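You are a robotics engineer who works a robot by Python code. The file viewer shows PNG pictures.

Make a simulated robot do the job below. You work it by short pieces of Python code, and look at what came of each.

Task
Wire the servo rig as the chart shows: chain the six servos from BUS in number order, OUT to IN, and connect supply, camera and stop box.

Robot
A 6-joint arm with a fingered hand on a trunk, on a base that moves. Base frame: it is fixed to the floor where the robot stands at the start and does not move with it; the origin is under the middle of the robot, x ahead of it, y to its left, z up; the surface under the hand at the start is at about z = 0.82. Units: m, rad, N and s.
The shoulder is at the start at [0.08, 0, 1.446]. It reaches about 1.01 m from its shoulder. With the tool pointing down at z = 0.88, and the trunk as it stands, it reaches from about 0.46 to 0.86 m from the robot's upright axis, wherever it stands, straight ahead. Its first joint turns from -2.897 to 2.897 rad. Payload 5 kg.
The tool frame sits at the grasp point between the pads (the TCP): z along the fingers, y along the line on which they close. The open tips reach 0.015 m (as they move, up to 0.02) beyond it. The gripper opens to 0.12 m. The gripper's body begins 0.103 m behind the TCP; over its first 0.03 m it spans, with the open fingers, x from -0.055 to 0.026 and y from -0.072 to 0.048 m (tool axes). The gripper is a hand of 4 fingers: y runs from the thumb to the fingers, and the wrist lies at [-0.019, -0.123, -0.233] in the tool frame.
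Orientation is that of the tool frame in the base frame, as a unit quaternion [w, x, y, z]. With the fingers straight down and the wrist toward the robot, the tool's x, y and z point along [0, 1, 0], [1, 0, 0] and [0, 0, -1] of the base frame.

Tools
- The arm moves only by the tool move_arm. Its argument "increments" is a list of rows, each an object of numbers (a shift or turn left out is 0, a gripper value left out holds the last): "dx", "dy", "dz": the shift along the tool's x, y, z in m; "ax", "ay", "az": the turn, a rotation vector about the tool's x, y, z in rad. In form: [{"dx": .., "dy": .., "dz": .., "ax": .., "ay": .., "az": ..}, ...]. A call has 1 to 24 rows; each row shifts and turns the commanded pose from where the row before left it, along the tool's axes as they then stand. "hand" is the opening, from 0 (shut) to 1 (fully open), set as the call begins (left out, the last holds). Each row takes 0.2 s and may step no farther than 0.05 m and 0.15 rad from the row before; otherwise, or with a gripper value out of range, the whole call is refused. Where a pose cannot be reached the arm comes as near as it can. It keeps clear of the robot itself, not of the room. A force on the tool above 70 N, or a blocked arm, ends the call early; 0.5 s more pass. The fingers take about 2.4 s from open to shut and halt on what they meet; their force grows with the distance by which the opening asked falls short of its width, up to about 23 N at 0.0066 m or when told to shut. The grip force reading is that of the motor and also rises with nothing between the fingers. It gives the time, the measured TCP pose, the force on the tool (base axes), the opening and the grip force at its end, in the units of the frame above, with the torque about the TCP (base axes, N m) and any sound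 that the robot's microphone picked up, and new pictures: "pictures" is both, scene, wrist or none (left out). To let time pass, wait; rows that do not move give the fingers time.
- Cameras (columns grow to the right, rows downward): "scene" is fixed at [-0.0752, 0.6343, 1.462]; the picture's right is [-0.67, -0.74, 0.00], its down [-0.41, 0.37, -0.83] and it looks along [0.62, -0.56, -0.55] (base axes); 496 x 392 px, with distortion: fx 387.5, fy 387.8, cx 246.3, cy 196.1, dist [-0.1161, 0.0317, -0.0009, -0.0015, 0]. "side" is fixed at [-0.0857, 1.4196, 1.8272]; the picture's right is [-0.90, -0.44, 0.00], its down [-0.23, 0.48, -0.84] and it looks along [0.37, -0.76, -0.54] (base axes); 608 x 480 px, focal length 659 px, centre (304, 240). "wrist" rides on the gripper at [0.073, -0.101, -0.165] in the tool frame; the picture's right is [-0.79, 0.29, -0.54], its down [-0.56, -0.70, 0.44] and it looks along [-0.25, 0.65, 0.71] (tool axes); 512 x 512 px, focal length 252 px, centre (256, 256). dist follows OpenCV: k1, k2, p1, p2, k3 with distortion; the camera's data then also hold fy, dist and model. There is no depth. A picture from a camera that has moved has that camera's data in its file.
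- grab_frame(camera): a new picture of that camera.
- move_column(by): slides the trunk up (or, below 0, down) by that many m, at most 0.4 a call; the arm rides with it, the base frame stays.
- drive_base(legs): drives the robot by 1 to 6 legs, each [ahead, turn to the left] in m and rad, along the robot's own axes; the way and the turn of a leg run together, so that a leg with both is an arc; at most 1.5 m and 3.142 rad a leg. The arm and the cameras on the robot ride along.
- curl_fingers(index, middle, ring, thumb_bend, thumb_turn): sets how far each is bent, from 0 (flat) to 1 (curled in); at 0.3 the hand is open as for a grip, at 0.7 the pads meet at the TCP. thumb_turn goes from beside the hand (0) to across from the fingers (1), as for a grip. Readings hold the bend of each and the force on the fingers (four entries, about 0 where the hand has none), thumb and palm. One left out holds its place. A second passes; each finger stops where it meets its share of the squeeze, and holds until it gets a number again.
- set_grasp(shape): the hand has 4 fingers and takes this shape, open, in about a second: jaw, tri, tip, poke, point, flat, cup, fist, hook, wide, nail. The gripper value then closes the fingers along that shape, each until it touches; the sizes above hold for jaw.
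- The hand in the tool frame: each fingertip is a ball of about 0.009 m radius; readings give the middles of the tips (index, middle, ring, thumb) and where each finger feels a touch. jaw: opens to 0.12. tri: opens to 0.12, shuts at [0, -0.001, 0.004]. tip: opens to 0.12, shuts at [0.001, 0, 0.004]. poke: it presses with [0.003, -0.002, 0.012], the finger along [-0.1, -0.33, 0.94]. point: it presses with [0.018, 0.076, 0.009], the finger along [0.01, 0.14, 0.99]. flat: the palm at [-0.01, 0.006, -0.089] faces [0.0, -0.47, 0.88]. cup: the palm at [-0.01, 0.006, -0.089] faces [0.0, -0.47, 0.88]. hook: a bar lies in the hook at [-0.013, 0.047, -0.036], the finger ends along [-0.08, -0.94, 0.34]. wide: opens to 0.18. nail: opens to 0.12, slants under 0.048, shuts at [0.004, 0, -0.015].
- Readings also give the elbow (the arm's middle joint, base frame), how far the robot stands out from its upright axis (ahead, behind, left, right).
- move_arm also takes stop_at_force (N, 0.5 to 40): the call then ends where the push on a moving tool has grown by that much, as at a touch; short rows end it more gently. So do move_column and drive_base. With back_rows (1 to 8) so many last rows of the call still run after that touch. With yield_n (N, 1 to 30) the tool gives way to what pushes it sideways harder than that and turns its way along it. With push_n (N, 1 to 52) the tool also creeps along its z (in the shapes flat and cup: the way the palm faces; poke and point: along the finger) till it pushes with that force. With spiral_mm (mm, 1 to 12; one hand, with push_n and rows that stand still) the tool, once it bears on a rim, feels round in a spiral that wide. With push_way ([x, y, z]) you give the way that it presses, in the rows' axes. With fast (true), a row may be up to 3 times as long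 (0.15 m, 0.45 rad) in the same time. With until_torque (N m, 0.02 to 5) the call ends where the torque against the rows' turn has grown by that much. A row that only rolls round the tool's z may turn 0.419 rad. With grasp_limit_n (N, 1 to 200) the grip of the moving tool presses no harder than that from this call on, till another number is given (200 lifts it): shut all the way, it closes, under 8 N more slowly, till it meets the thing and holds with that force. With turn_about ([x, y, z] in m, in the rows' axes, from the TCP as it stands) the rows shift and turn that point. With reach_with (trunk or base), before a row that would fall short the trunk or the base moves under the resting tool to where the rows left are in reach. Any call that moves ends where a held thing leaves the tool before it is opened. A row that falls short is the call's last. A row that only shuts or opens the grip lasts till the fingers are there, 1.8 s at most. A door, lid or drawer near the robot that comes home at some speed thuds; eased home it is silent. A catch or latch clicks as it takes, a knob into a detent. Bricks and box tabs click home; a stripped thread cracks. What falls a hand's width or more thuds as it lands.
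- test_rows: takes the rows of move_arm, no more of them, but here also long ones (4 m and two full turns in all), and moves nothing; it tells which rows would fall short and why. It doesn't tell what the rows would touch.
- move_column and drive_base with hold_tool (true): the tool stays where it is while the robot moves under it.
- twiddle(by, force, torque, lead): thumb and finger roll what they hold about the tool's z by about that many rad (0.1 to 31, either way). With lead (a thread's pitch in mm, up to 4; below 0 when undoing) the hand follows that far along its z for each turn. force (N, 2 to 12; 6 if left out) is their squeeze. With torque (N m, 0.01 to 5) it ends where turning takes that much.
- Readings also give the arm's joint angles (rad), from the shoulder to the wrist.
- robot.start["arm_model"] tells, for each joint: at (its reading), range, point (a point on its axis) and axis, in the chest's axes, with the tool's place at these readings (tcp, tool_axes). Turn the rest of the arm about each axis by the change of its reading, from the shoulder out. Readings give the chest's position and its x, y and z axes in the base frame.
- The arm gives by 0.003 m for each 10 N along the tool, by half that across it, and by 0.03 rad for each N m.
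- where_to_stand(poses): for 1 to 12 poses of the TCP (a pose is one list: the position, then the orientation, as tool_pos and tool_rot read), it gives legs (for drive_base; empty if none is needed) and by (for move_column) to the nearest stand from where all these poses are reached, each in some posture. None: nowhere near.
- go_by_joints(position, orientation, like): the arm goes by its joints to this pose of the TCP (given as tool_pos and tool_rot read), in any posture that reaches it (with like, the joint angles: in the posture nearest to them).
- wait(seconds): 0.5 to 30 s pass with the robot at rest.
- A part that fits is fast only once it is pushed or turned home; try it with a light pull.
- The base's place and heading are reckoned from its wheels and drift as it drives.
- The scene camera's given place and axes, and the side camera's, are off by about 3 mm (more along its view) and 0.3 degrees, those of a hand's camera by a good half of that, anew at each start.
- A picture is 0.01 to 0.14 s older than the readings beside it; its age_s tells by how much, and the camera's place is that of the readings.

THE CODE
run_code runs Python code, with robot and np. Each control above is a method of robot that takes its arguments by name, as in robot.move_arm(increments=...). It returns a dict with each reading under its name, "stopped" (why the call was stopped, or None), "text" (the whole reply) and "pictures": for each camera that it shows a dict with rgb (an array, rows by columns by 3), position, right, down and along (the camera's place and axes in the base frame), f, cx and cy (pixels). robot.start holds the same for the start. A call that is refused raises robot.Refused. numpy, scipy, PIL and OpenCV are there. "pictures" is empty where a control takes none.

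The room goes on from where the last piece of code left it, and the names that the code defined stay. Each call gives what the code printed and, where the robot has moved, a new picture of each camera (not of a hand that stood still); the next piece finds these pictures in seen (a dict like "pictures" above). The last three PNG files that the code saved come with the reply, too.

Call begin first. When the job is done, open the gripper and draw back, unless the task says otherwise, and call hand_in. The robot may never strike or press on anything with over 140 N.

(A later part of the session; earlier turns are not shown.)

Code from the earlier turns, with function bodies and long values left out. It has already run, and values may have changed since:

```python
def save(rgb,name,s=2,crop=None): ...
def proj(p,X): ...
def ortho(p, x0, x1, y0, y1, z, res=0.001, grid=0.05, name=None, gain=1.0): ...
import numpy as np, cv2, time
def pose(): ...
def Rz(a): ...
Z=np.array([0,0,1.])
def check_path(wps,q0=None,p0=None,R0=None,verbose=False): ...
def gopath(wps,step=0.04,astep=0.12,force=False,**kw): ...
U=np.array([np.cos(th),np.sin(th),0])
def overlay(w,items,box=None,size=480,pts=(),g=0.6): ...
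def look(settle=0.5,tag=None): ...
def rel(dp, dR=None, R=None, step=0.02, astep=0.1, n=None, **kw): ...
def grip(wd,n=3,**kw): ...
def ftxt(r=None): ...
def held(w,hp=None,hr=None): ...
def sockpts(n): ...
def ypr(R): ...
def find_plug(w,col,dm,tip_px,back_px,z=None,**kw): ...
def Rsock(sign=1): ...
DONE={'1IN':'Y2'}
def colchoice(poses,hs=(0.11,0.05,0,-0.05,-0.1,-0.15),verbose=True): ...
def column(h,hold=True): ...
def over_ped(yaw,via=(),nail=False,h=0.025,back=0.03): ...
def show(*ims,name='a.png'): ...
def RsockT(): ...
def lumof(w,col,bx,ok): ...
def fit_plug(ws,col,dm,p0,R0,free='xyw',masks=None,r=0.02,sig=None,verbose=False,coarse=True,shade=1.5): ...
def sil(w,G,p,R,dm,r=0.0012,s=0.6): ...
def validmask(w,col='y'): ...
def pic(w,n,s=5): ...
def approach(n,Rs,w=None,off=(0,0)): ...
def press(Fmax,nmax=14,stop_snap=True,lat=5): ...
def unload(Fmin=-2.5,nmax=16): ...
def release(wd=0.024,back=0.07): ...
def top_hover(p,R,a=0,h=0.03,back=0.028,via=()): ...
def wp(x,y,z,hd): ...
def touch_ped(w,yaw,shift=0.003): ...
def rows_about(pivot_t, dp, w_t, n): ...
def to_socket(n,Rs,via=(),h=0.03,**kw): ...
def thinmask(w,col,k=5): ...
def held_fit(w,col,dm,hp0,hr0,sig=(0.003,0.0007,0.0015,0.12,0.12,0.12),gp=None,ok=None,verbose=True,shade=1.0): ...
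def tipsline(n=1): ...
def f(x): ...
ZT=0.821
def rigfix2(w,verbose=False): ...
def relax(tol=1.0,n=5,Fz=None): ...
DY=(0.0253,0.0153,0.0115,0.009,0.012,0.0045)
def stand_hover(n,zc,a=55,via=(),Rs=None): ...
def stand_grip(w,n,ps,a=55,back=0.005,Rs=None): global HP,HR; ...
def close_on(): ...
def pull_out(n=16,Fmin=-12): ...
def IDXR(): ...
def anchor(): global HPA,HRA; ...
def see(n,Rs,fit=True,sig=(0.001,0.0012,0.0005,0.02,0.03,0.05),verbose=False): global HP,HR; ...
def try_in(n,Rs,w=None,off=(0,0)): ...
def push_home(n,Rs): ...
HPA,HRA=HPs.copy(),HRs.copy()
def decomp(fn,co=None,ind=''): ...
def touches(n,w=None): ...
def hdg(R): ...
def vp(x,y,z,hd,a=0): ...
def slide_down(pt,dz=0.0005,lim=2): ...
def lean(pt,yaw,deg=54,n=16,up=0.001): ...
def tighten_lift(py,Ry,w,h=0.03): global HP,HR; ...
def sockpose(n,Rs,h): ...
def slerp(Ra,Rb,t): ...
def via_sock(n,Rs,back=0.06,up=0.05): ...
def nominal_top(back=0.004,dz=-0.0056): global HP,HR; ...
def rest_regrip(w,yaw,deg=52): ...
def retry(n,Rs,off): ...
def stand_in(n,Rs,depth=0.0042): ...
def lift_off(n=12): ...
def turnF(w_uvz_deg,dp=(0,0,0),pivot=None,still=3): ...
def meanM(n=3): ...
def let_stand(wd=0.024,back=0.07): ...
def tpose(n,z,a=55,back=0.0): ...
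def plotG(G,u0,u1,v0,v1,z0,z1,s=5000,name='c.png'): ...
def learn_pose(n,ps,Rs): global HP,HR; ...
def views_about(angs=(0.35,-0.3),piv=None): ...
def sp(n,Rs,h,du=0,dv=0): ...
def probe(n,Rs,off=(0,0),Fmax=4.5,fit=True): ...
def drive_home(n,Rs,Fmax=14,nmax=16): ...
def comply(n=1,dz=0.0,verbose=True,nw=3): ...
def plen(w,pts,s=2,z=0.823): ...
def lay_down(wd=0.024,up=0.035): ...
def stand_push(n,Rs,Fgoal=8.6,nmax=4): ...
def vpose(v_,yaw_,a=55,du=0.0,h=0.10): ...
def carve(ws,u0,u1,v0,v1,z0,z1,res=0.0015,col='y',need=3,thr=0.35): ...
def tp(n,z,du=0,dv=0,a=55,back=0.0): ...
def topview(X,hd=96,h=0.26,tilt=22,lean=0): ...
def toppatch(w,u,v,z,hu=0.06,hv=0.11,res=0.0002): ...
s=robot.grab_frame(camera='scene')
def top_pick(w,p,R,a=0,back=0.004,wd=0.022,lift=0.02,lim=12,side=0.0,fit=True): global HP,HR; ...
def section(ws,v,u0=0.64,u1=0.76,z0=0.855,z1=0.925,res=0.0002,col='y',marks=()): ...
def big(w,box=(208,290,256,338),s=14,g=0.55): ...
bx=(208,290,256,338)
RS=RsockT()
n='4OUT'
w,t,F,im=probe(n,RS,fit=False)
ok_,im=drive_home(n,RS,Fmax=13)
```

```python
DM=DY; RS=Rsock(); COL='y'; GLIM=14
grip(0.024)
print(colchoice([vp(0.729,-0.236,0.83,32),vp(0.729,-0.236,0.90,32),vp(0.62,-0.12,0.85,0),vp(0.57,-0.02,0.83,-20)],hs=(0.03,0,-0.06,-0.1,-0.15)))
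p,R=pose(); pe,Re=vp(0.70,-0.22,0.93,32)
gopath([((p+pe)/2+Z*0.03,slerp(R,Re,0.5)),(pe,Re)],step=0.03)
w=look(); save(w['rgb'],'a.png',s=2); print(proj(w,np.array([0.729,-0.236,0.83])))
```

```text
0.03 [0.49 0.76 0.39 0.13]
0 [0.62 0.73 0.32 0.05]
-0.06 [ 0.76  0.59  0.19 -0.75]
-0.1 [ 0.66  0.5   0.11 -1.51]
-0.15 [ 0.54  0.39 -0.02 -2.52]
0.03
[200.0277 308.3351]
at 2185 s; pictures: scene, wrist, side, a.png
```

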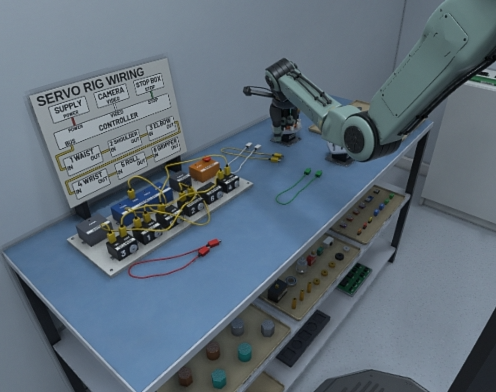

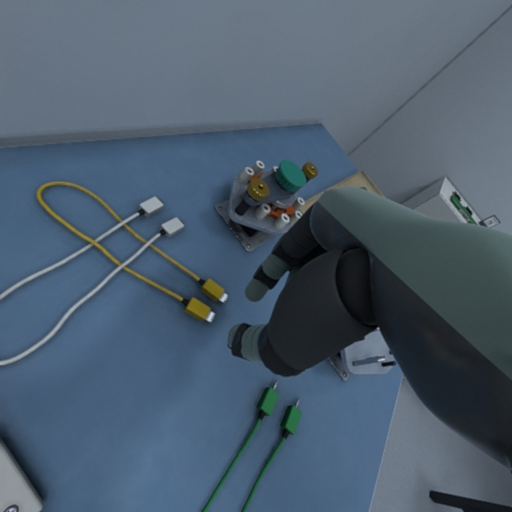

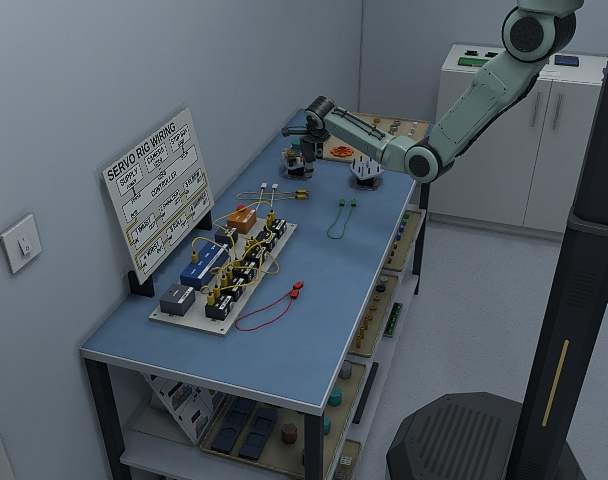

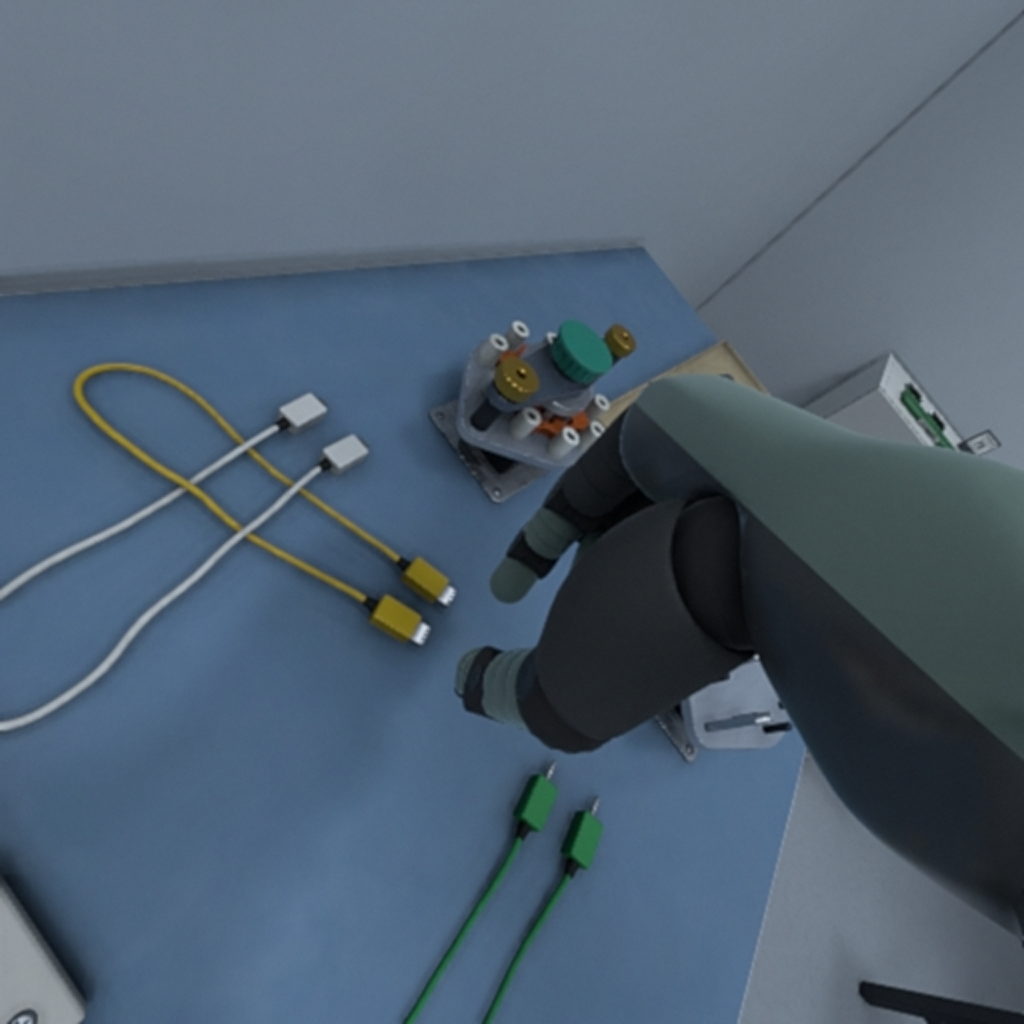

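```python
p0,R0,c=find_plug(w,'y',DY,(209,315),(188,304)); print(p0,ypr(R0),c)
pR,RR,c=find_plug(w,'y',DY,(222,296),(203,284)); print(pR,ypr(RR),c,R0.T@(pR-p0))
w,p1,R1,im0=top_hover(p0,R0@Rz(np.pi),back=0.03)
w,im=top_pick(w,p1,R1,back=0.0,wd=0.020,side=-0.0013,lift=0.012); show(im0,im)
```

```text
[ 0.7306 -0.2339  0.8267] [-148.5426   -0.        0.    ] 15.542725249989688
[ 0.7432 -0.2638  0.8267] [-153.5675   -0.        0.    ] 13.700508195482161 [0.0048 0.0321 0.    ]
plug [ 0.7306 -0.2342  0.8267] [31.5 -0.   0. ] moved 0.2 cost 21
refit moved 1.6 cost 90
plug centre from pinch [-0.5 -2.1 -5.2] pinch height 10.9 ff [0.7, 0.0, 0.0, 0.0, 0.1, 0.0]
t 2197.7 pos [0.7298, -0.233, 0.8445] F [-0.43, 0.07, -0.3] M [0.0, -0.03, -0.01] w 0.0143 gf 11.6 ff [10.8, 0.0, 0.0, 0.0, 10.7, 0.0] tips [0.0021, 0.0139, 0.0042] [0.0003, -0.0155, 0.0027] touch [[0.0013, 0.0073, 0.0039], None, None, [0.0001, -0.0077, 0.0026]] stop None []
held mm [-0.4   0.22  0.1 ] deg [0.1 1.2 1.7] cost 64
at 2198 s; pictures: scene, wrist, side, a.png
```

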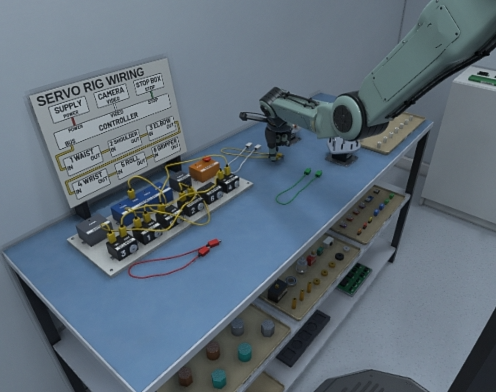

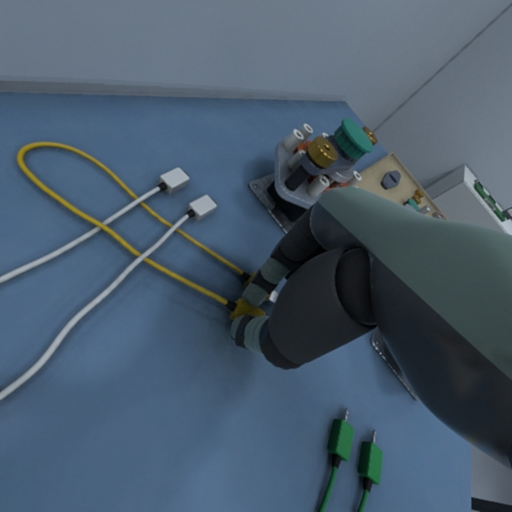

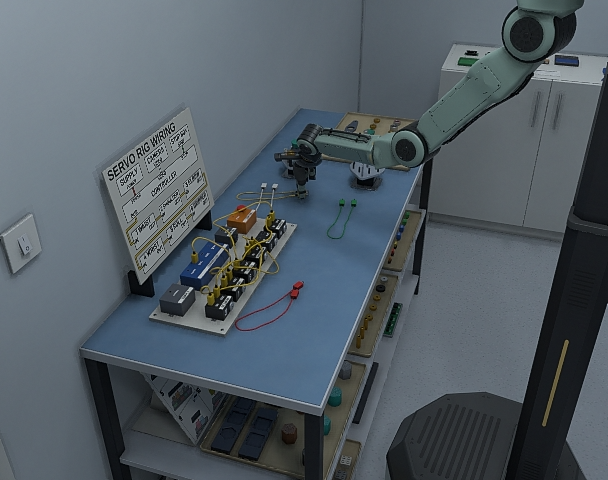

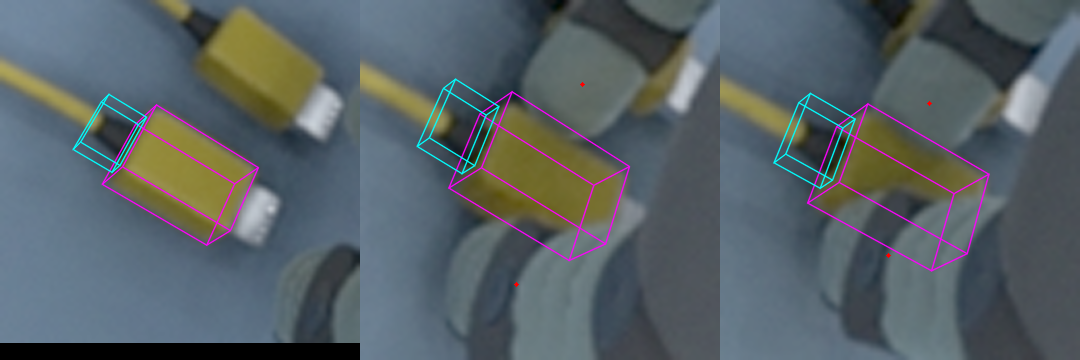

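```python
ims=[]
for q_ in [wp(0.68,-0.235,0.845,22),wp(0.64,-0.20,0.848,10),wp(0.60,-0.15,0.85,0),wp(0.565,-0.10,0.85,-10)]:
    gopath([q_],step=0.012,astep=0.07); w=look(); ims.append(w['rgb'])
ftxt(); cv2.imwrite('a.png',np.vstack([np.hstack(ims[:2]),np.hstack(ims[2:])])[...,::-1])
```

```text
t 2206.0 pos [0.5635, -0.1021, 0.8579] F [-0.5, 0.23, 0.25] M [0.01, 0.01, 0.01] w 0.0132 gf 12.0 ff [10.6, 0.0, 0.0, 0.0, 10.7, 0.1] tips [0.0017, 0.0153, 0.0054] [-0.0002, -0.0156, 0.0026] touch [[0.0019, 0.0088, 0.0045], None, None, [0.001, -0.007, 0.0034]] stop None []
at 2206 s; pictures: scene, wrist, side, a.png
```

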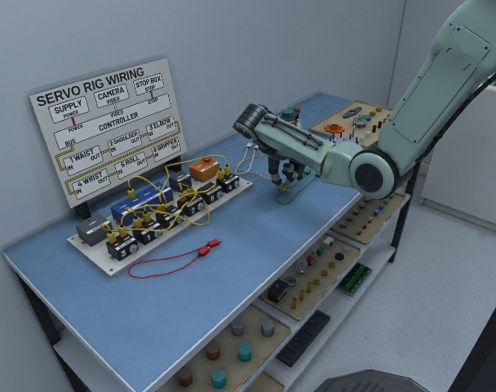

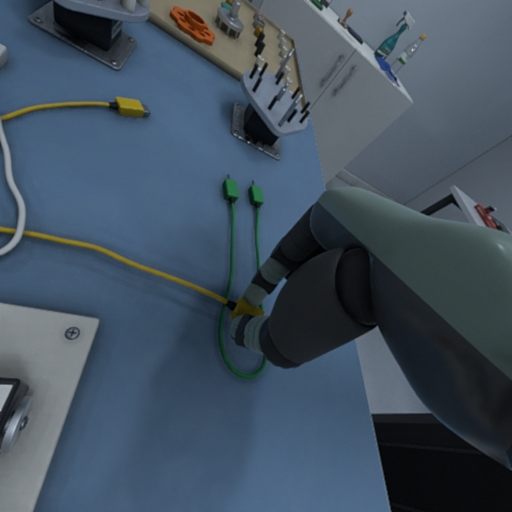

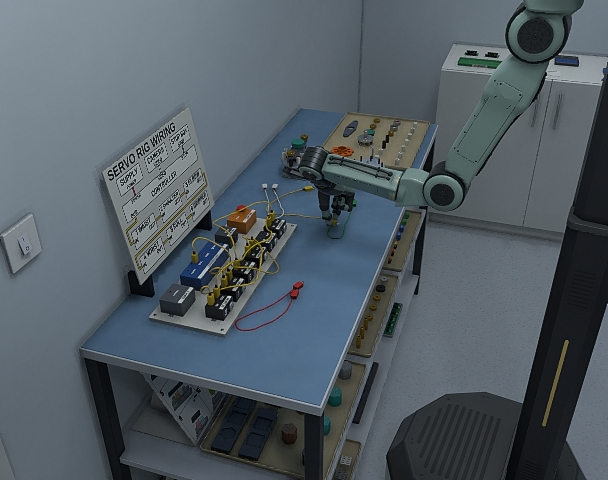

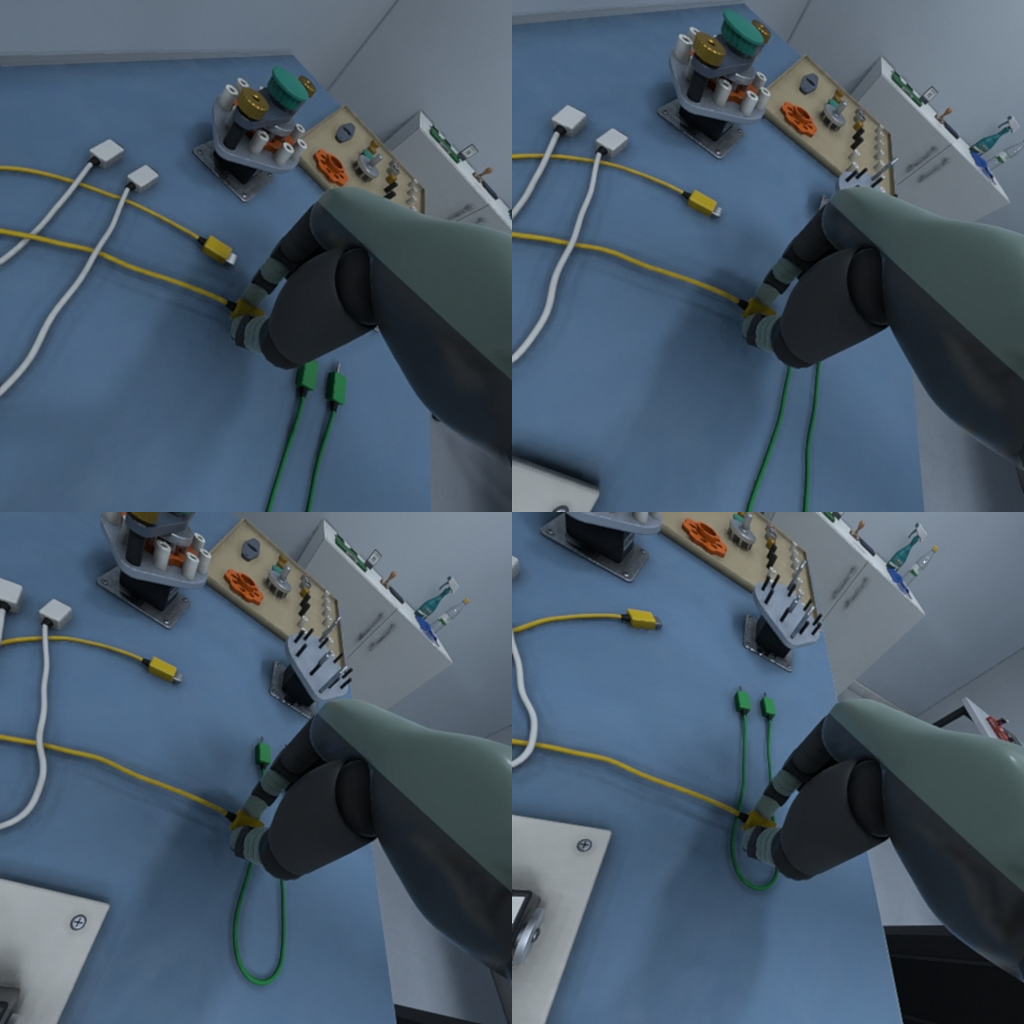

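```python
gopath([wp(0.53,-0.03,0.85,-18),wp(0.51,0.03,0.85,-22)],step=0.012,astep=0.07); w=look(); ftxt()
s=robot.grab_frame(camera='side')['pictures']['side']; 
cv2.imwrite('a.png',cv2.resize(s['rgb'][160:260,230:370],None,fx=7,fy=7,interpolation=cv2.INTER_CUBIC)[...,::-1])
```

```text
PATH REFUSED 0.015388227080004844 0.12639168943802526 1.025018832363646 [-0.3178  0.2427  0.      1.4076 -0.5483 -2.0071  2.1604]
   [-0.2   0.24  0.    1.44 -0.61 -1.96  1.97] 0.0
   [-0.32  0.24  0.    1.41 -0.55 -2.01  2.16] 0.0154
Traceback (most recent call last):
  File "code248", line 1, in <module>
    gopath([wp(0.53,-0.03,0.85,-18),wp(0.51,0.03,0.85,-22)],step=0.012,astep=0.07); w=look(); ftxt()
    ~~~~~~^^^^^^^^^^^^^^^^^^^^^^^^^^^^^^^^^^^^^^^^^^^^^^^^^^^^^^^^^^^^^^^^^^^^^^^^
RuntimeError: path
at 2206 s; pictures: none, as the robot has not moved
```

```python
column(0.1)
gopath([wp(0.53,-0.03,0.85,-18),wp(0.51,0.03,0.85,-22)],step=0.012,astep=0.07); w=look(); ftxt()
s=robot.grab_frame(camera='side')['pictures']['side']; 
cv2.imwrite('a.png',cv2.resize(s['rgb'][160:260,230:370],None,fx=7,fy=7,interpolation=cv2.INTER_CUBIC)[...,::-1])
```

```text
t 2211.7 pos [0.5078, 0.0317, 0.8579] F [-0.18, -0.11, -0.53] M [-0.01, 0.0, 0.01] w 0.0132 gf 11.7 ff [10.6, 0.0, 0.0, 0.0, 10.5, 0.1] tips [0.0017, 0.0153, 0.0054] [-0.0002, -0.0156, 0.0026] touch [[0.003, 0.0086, 0.0036], None, None, [0.0004, -0.0073, 0.0027]] stop None []
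at 2212 s; pictures: scene, wrist, side, a.png
```

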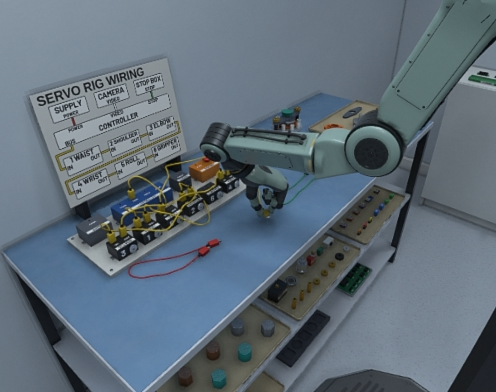

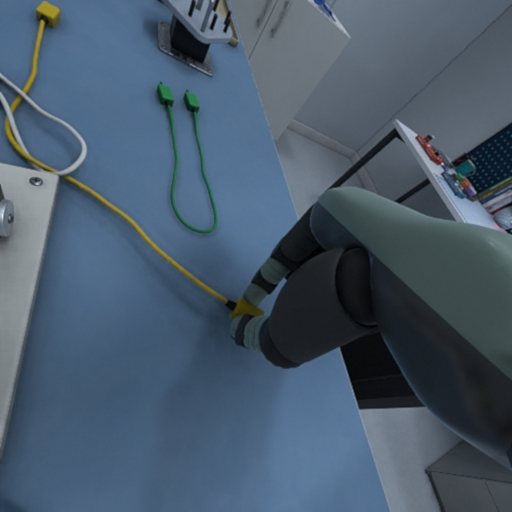

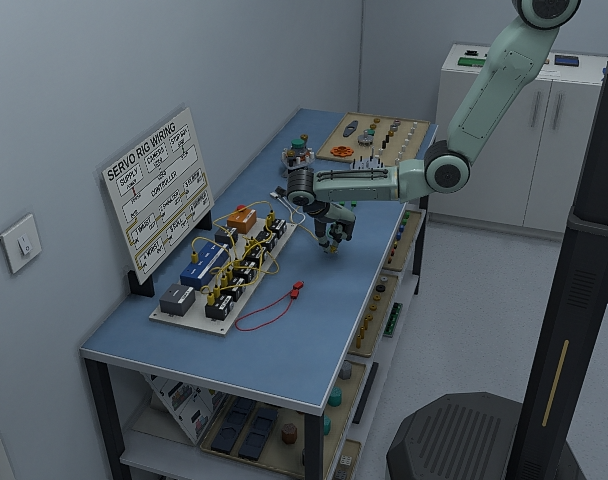

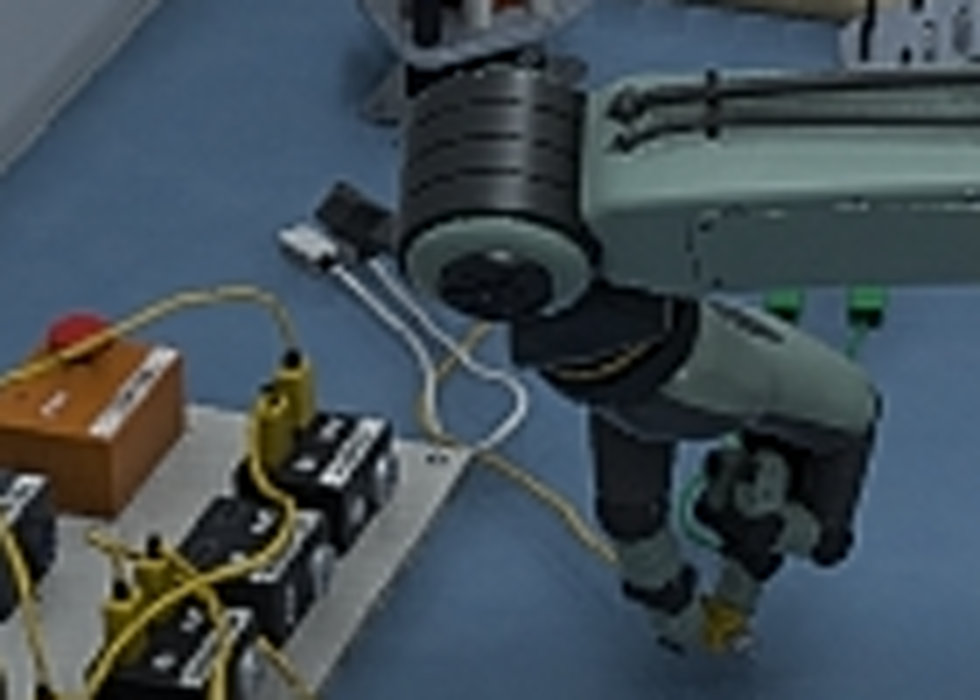

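```python
cL,Rp=lay_down(up=0.06); RL=Rp@Rz(np.pi); print(cL,ypr(RL))
pe,Re=topview([0.72,-0.15,0.825],hd=80,h=0.24); print(check_path([(pe,Re)]))
gopath([vp(0.55,-0.03,0.94,20),(pe,Re)],step=0.03); w=look()
im=ortho(w,0.60,0.90,-0.32,0.0,0.823,res=0.0003,name='a.png')
```

```text
[0.511 0.031 0.826] [157.6964   0.0249   0.3314]
(0.02999512940389526, np.float64(0.4486525003494153), np.float64(1.0719021797263688), array([ 0.365 ,  0.9194,  0.    ,  0.2082,  0.061 , -0.8156, -0.2216]))
PATH REFUSED 0.02999512939272058 0.4491911072520053 1.0771820346983967 [ 0.365   0.9194  0.      0.2081  0.061  -0.8156 -0.2216]
   [-0.19  0.09  0.    1.69 -0.64 -1.65  1.32] 0.0
   [ 0.36  0.92  0.    0.21  0.06 -0.82 -0.22] 0.03
Traceback (most recent call last):
  File "code250", line 3, in <module>
    gopath([vp(0.55,-0.03,0.94,20),(pe,Re)],step=0.03); w=look()
    ~~~~~~^^^^^^^^^^^^^^^^^^^^^^^^^^^^^^^^^^^^^^^^^^^^
RuntimeError: path
at 2220 s; pictures: scene, wrist, side
```

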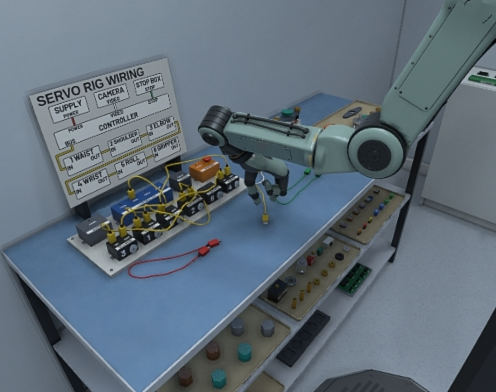

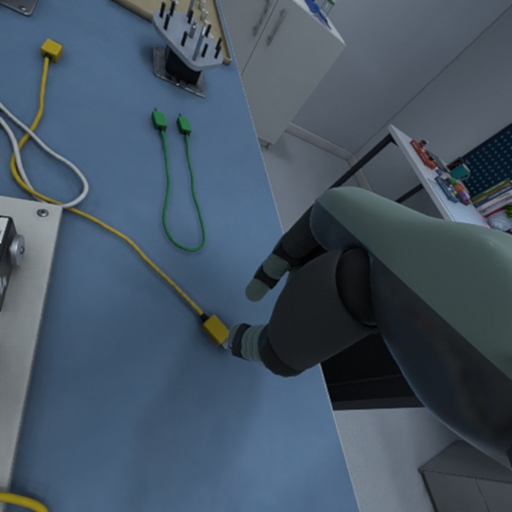

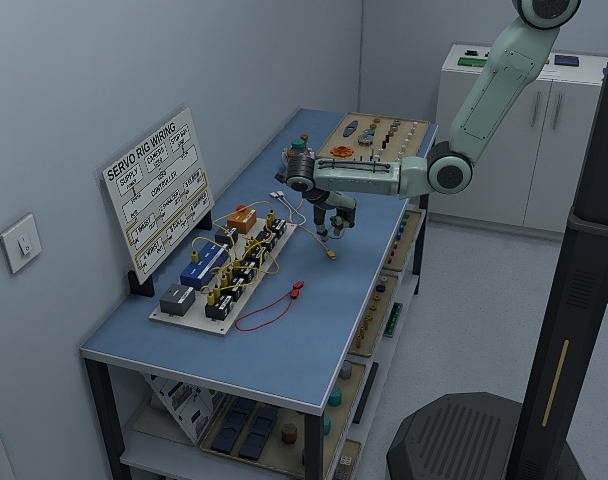

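```python
gopath([vp(0.58,-0.08,0.93,20),vp(0.68,-0.22,0.91,70)],step=0.03); w=look()
im=ortho(w,0.60,0.90,-0.32,0.0,0.823,res=0.0003,name='a.png')
```

```text
at 2224 s; pictures: scene, wrist, side, a.png
```

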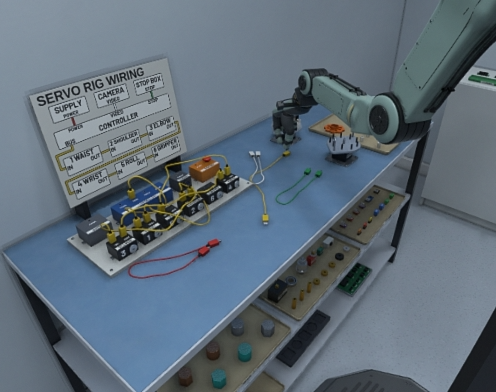

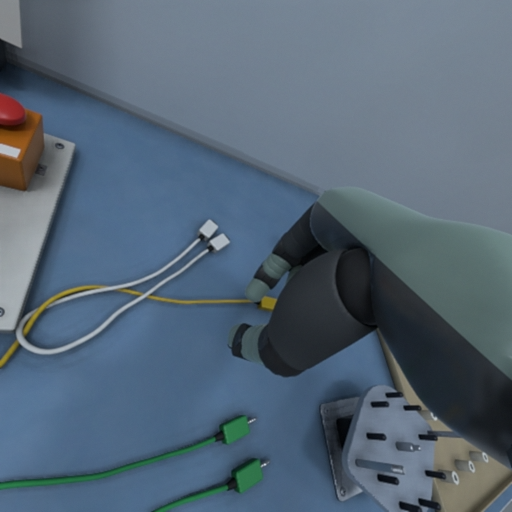

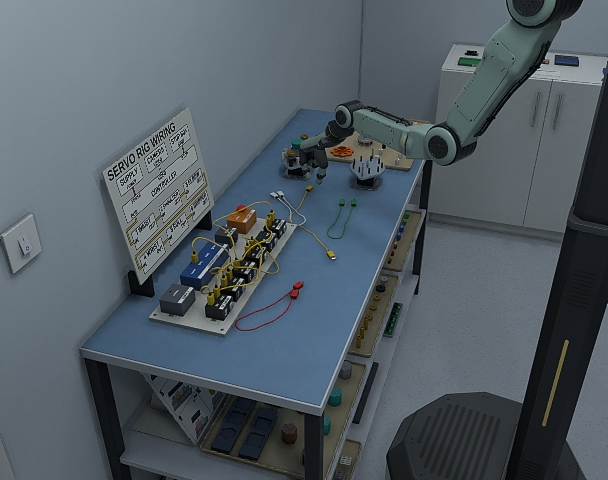

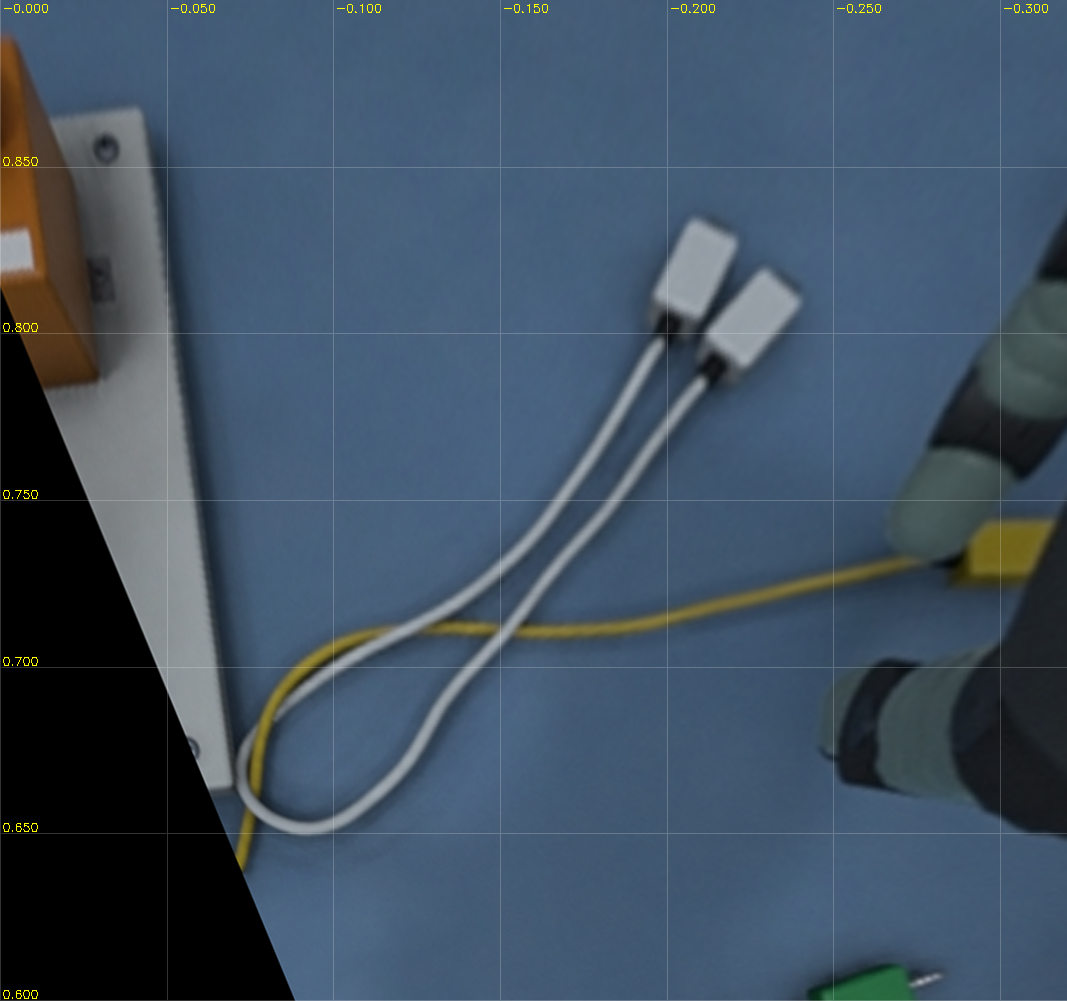

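```python
gopath([vp(0.60,-0.08,0.92,110),vp(0.54,0.02,0.89,150)],step=0.03); w=look()
p0,R0,c=fit_plug([w],'y',DY,np.r_[cL[:2],ZT+DY[2]/2],Rz(np.radians(ypr(RL)[0]-5))); print(p0,ypr(R0),c)
w,p1,R1,im0=top_hover(p0,R0); show(im0)
```

```text
[0.5114 0.0266 0.8267] [137.2093  -0.       0.    ] 33.737032690276486
plug [0.5108 0.0265 0.8267] [137.5  -0.    0. ] moved 0.6 cost 38
at 2229 s; pictures: scene, wrist, side, a.png
```

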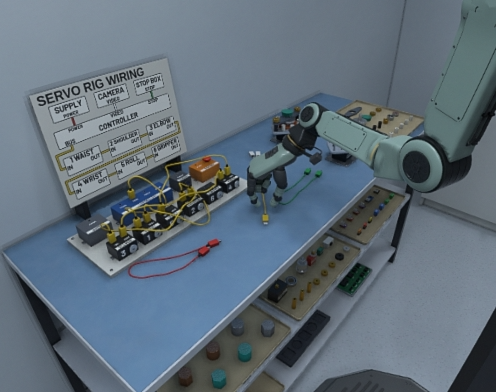

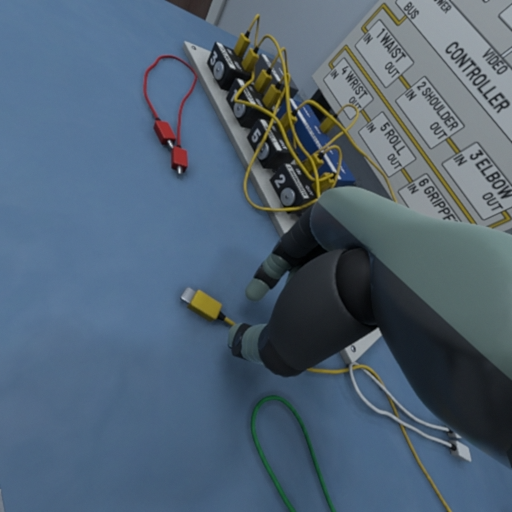

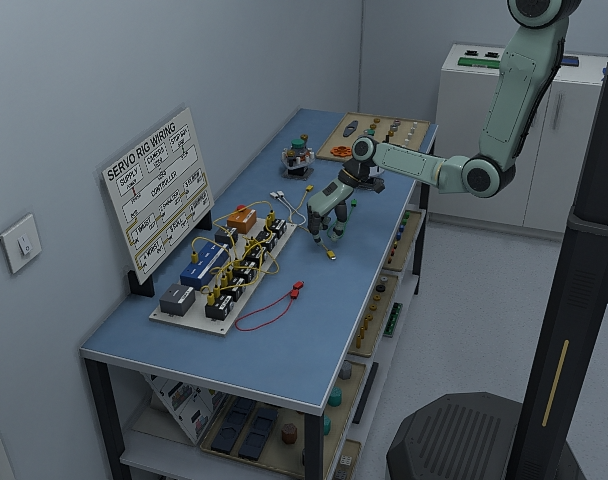

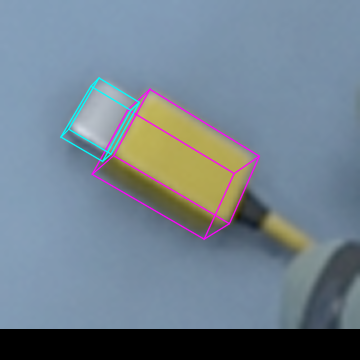

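```python
w,im=top_pick(w,p1,R1)
gopath([wp(0.51,0.07,0.85,118),wp(0.52,0.12,0.85,95)],step=0.015,astep=0.08)
column(0.03)
yaw=np.radians(86); w,im2=over_ped(yaw,h=0.02); show(im,im2)
```

```text
refit moved 1.1 cost 68
plug centre from pinch [ 2.5  0.1 -5.2] pinch height 11.0 ff [1.6, 0.1, 0.0, 0.0, 0.0, 0.0]
t 2240.4 pos [0.5139, 0.0241, 0.8552] F [0.01, -0.02, -0.35] M [-0.01, -0.01, -0.01] w 0.0112 gf 12.1 ff [10.8, 0.0, 0.0, 0.1, 10.8, 0.0] tips [0.0022, 0.0127, 0.0053] [-0.0003, -0.0156, 0.003] touch [[0.0022, 0.0075, 0.0046], None, None, [-0.0001, -0.0086, 0.0028]] stop None []
held mm [ 0.63  0.8  -0.3 ] deg [-1.5  3.2  5.1] cost 60
held mm [ 0.11  0.31 -0.26] deg [-0.1 -1.4 -2.5] cost 69
ped [0.5275 0.1963 0.8268] -101.6 moved 1.5 mm cost 27
at 2248 s; pictures: scene, wrist, side, a.png
```

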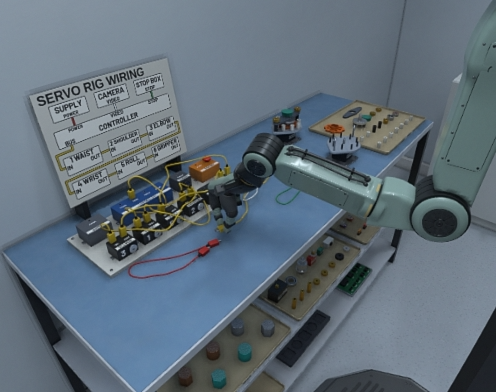

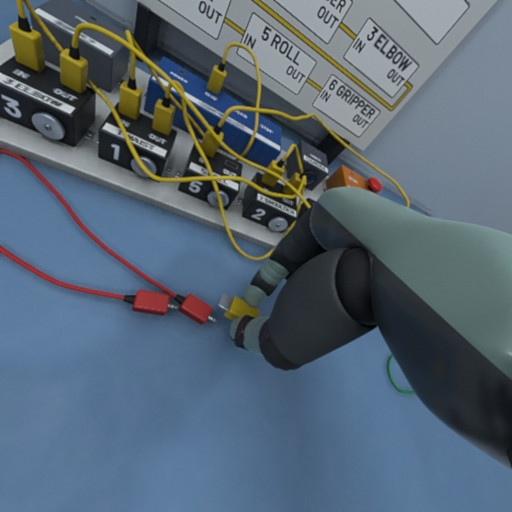

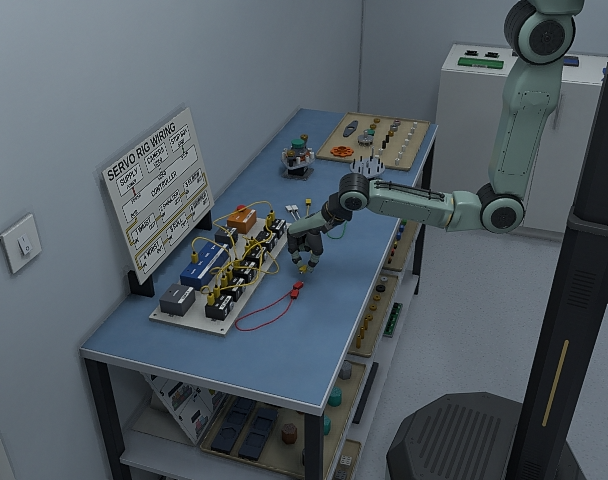

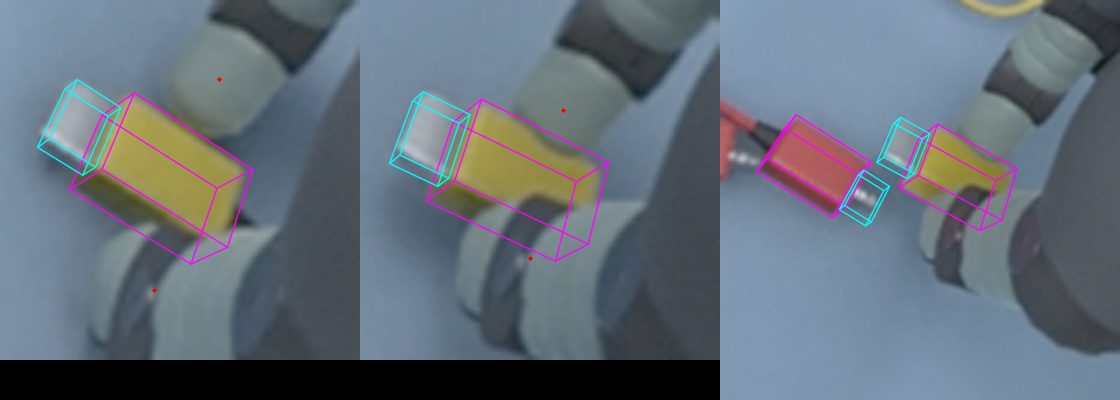

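```python
w,im=rest_regrip(w,yaw); show(im)
```

```text
set down at [-0.4  1.  -1.4] [11.7, 0.0, 0.1, 0.0, 11.5, 0.0]
slide 2.2/4.0 1.0/3.7 0.5/2.4 1.8/2.5 1.1/2.0 2.2/1.4 pinch over centre -0.5 [2.6, 0.0, 0.1, 0.1, 2.1, 0.1]
t 2264.0 pos [0.5268, 0.194, 0.8422] F [0.07, 0.2, 0.67] M [0.0, -0.04, 0.0] w 0.0112 gf 1.7 ff [2.0, 0.1, 0.0, 0.1, 2.0, 0.0] tips [0.0019, 0.014, 0.004] [0.0006, -0.0167, 0.0041] touch [[0.0009, 0.0072, 0.0052], None, None, [0.001, -0.0097, 0.0036]] stop None []
on rest [0.5283 0.2013 0.8388] [ 90.6 -12.2   0. ] cost 17
centre from pinch [ 4.6 -1.1 -1.9]
held mm [-0.48 -1.16  0.44] deg [-1.2  1.   2. ] cost 82
a_rel 43.0 gf 13.9
t 2267.1 pos [0.5272, 0.193, 0.8694] F [0.13, -0.35, -0.25] M [0.01, 0.0, 0.03] w 0.0094 gf 13.9 ff [13.9, 0.1, 0.1, 0.0, 13.9, 0.1] tips [0.002, 0.012, 0.0056] [-0.0004, -0.0154, 0.0029] touch [[0.0014, 0.0073, 0.0037], None, None, [0.0007, -0.0083, 0.0044]] stop None []
at 2267 s; pictures: scene, wrist, side, a.png
```

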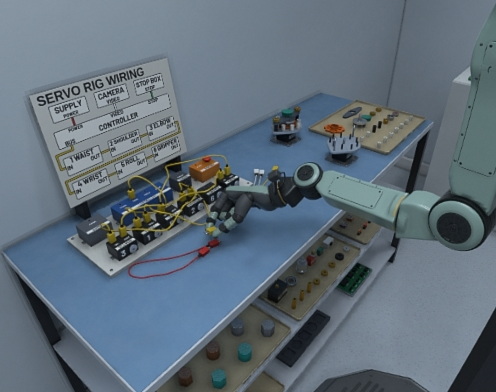

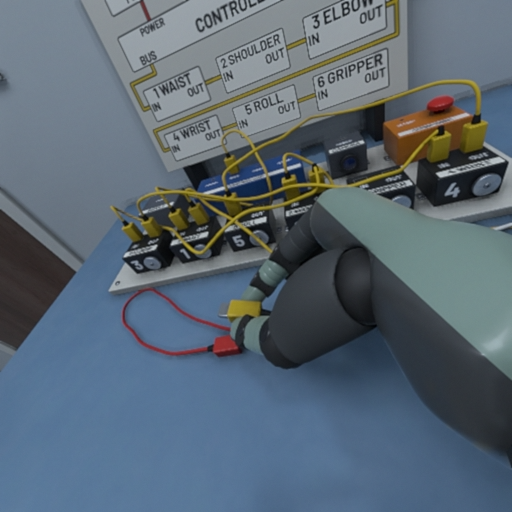

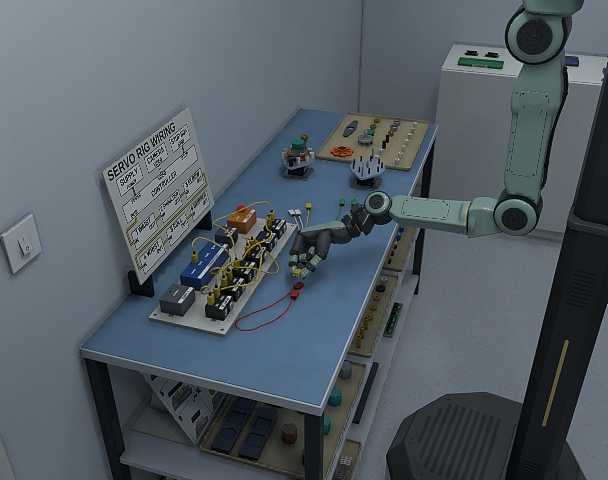

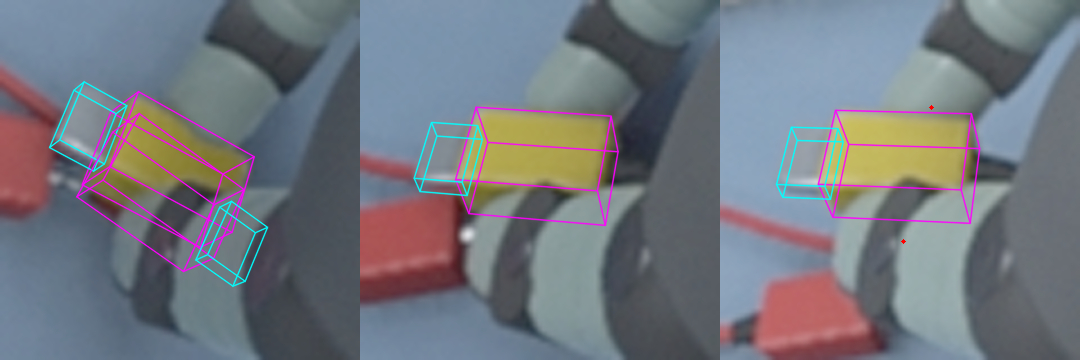

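```python
n='6IN'
path=via_sock(n,RS,back=0.08,up=0.045)+[sp(n,RS,0.045,du=-0.04,dv=-0.03),sp(n,RS,0.035,du=0.006,dv=0.0)]
print(check_path(path))
gopath(path,step=0.015,astep=0.08,stop_at_force=4)
w,t,e=see(n,RS,fit=False,verbose=True); ftxt(); show(overlay(w,[held(w)+(DM,)],(150,230,330,410),size=800,pts=sockpts(n)))
```

```text
(1.0387476894340591e-08, np.float64(0.14452588687033097), np.float64(0.970419758768061), array([ 0.1445,  0.2626,  0.    ,  1.3809,  1.0451, -1.1983, -2.2214]))
rigfix [('boxS', 0.88)] [-0.19 -0.11 -0.72] 0.01
tip-socket uvz mm [ 5.63  1.15 35.62] tilt about u,v,z deg [ 0.2  0.  -0.5]
t 2279.3 pos [0.7005, 0.0968, 0.9291] F [0.27, -0.08, -0.05] M [0.03, 0.01, -0.01] w 0.0094 gf 14.5 ff [13.9, 0.0, 0.0, 0.1, 13.9, 0.1] tips [0.002, 0.012, 0.0056] [-0.0004, -0.0154, 0.0029] touch [[0.0016, 0.0067, 0.0038], None, None, [0.0014, -0.0093, 0.0034]] stop None []
at 2279 s; pictures: scene, wrist, side, a.png
```

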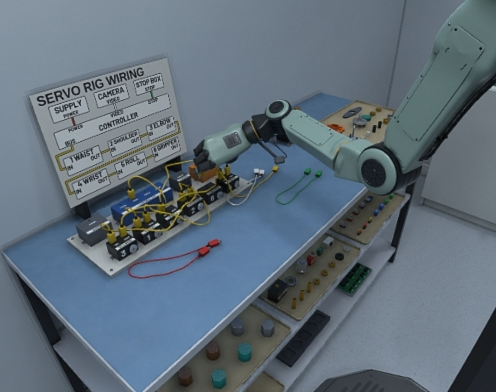

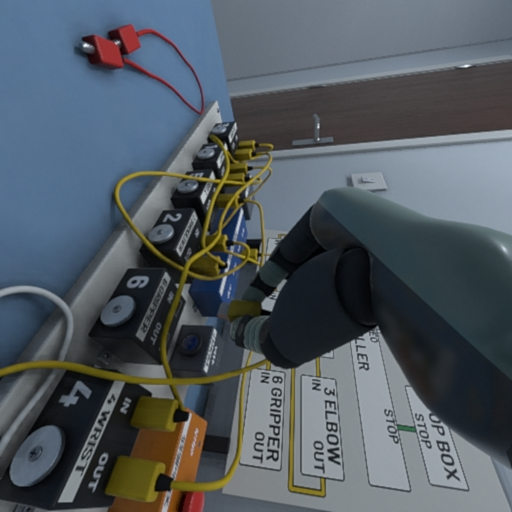

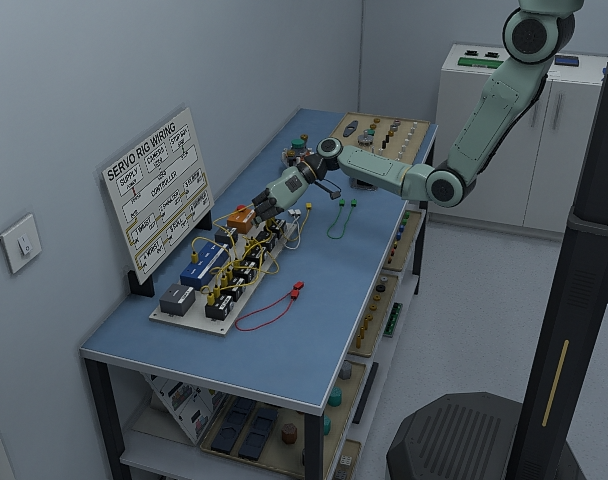

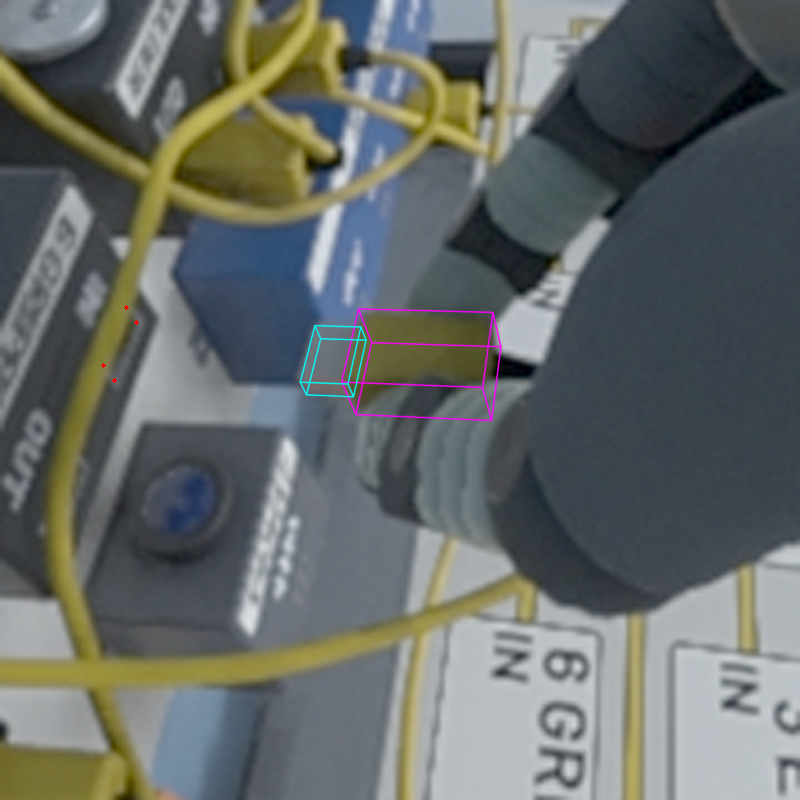

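```python
gopath([sp(n,RS,0.02,du=0.008),sp(n,RS,0.006,du=0.008)],step=0.004,stop_at_force=3)
w,t,e=see(n,RS,fit=False,verbose=True); im1=overlay(w,[held(w)+(DM,)],(190,270,280,360),size=480,pts=sockpts(n))
rel(np.array([-t[0],-t[1],0.004-t[2]]),step=0.003,stop_at_force=3)
w,t,F,im=probe(n,RS,fit=False); ftxt(); show(im1,big(w,s=10),overlay(w,[held(w)+(DM,)],bx,size=480,pts=sockpts(n),g=0.45))
```

```text
rigfix: none
no rigfix
tip-socket uvz mm [ 7.19 -1.52  6.36] tilt about u,v,z deg [-0.1 -0.3 -0. ]
no rigfix
tip-socket uvz mm [1.09 0.15 4.76] tilt about u,v,z deg [-0.1 -0.3 -0. ]
no rigfix
tip-socket uvz mm [ 0.76 -0.07  2.2 ] tilt about u,v,z deg [-0.1 -0.4 -0. ]
no rigfix
tip-socket uvz mm [-1.14 -0.36  1.39] tilt about u,v,z deg [-0.3 -0.3  0.1]
no rigfix
tip-socket uvz mm [-0.39 -0.1   1.19] tilt about u,v,z deg [-0.1 -0.3  0.1]
0.2:-0.0(0.1,-0.2) -0.8:0.1(0.1,0.0) -1.8:1.1(0.5,0.2) -2.8:2.5(1.1,1.1) -3.8:3.5(0.7,0.8) -4.8:4.2(0.7,0.6) -5.8:4.6(0.1,0.4)
no rigfix
tip-socket uvz mm [ 0.03  0.35 -2.51] tilt about u,v,z deg [-0.2 -0.5  0.1]
t 2293.1 pos [0.6947, 0.0953, 0.8907] F [0.5, -0.04, 4.38] M [0.01, -0.01, 0.02] w 0.0075 gf 13.8 ff [13.7, 0.1, 0.0, 0.1, 13.6, 0.1] tips [0.0008, 0.0125, 0.005] [0.0004, -0.0151, 0.0025] touch [[0.0011, 0.0078, 0.0048], None, None, [0.0004, -0.0084, 0.0033]] stop None []
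at 2293 s; pictures: scene, wrist, side, a.png
```

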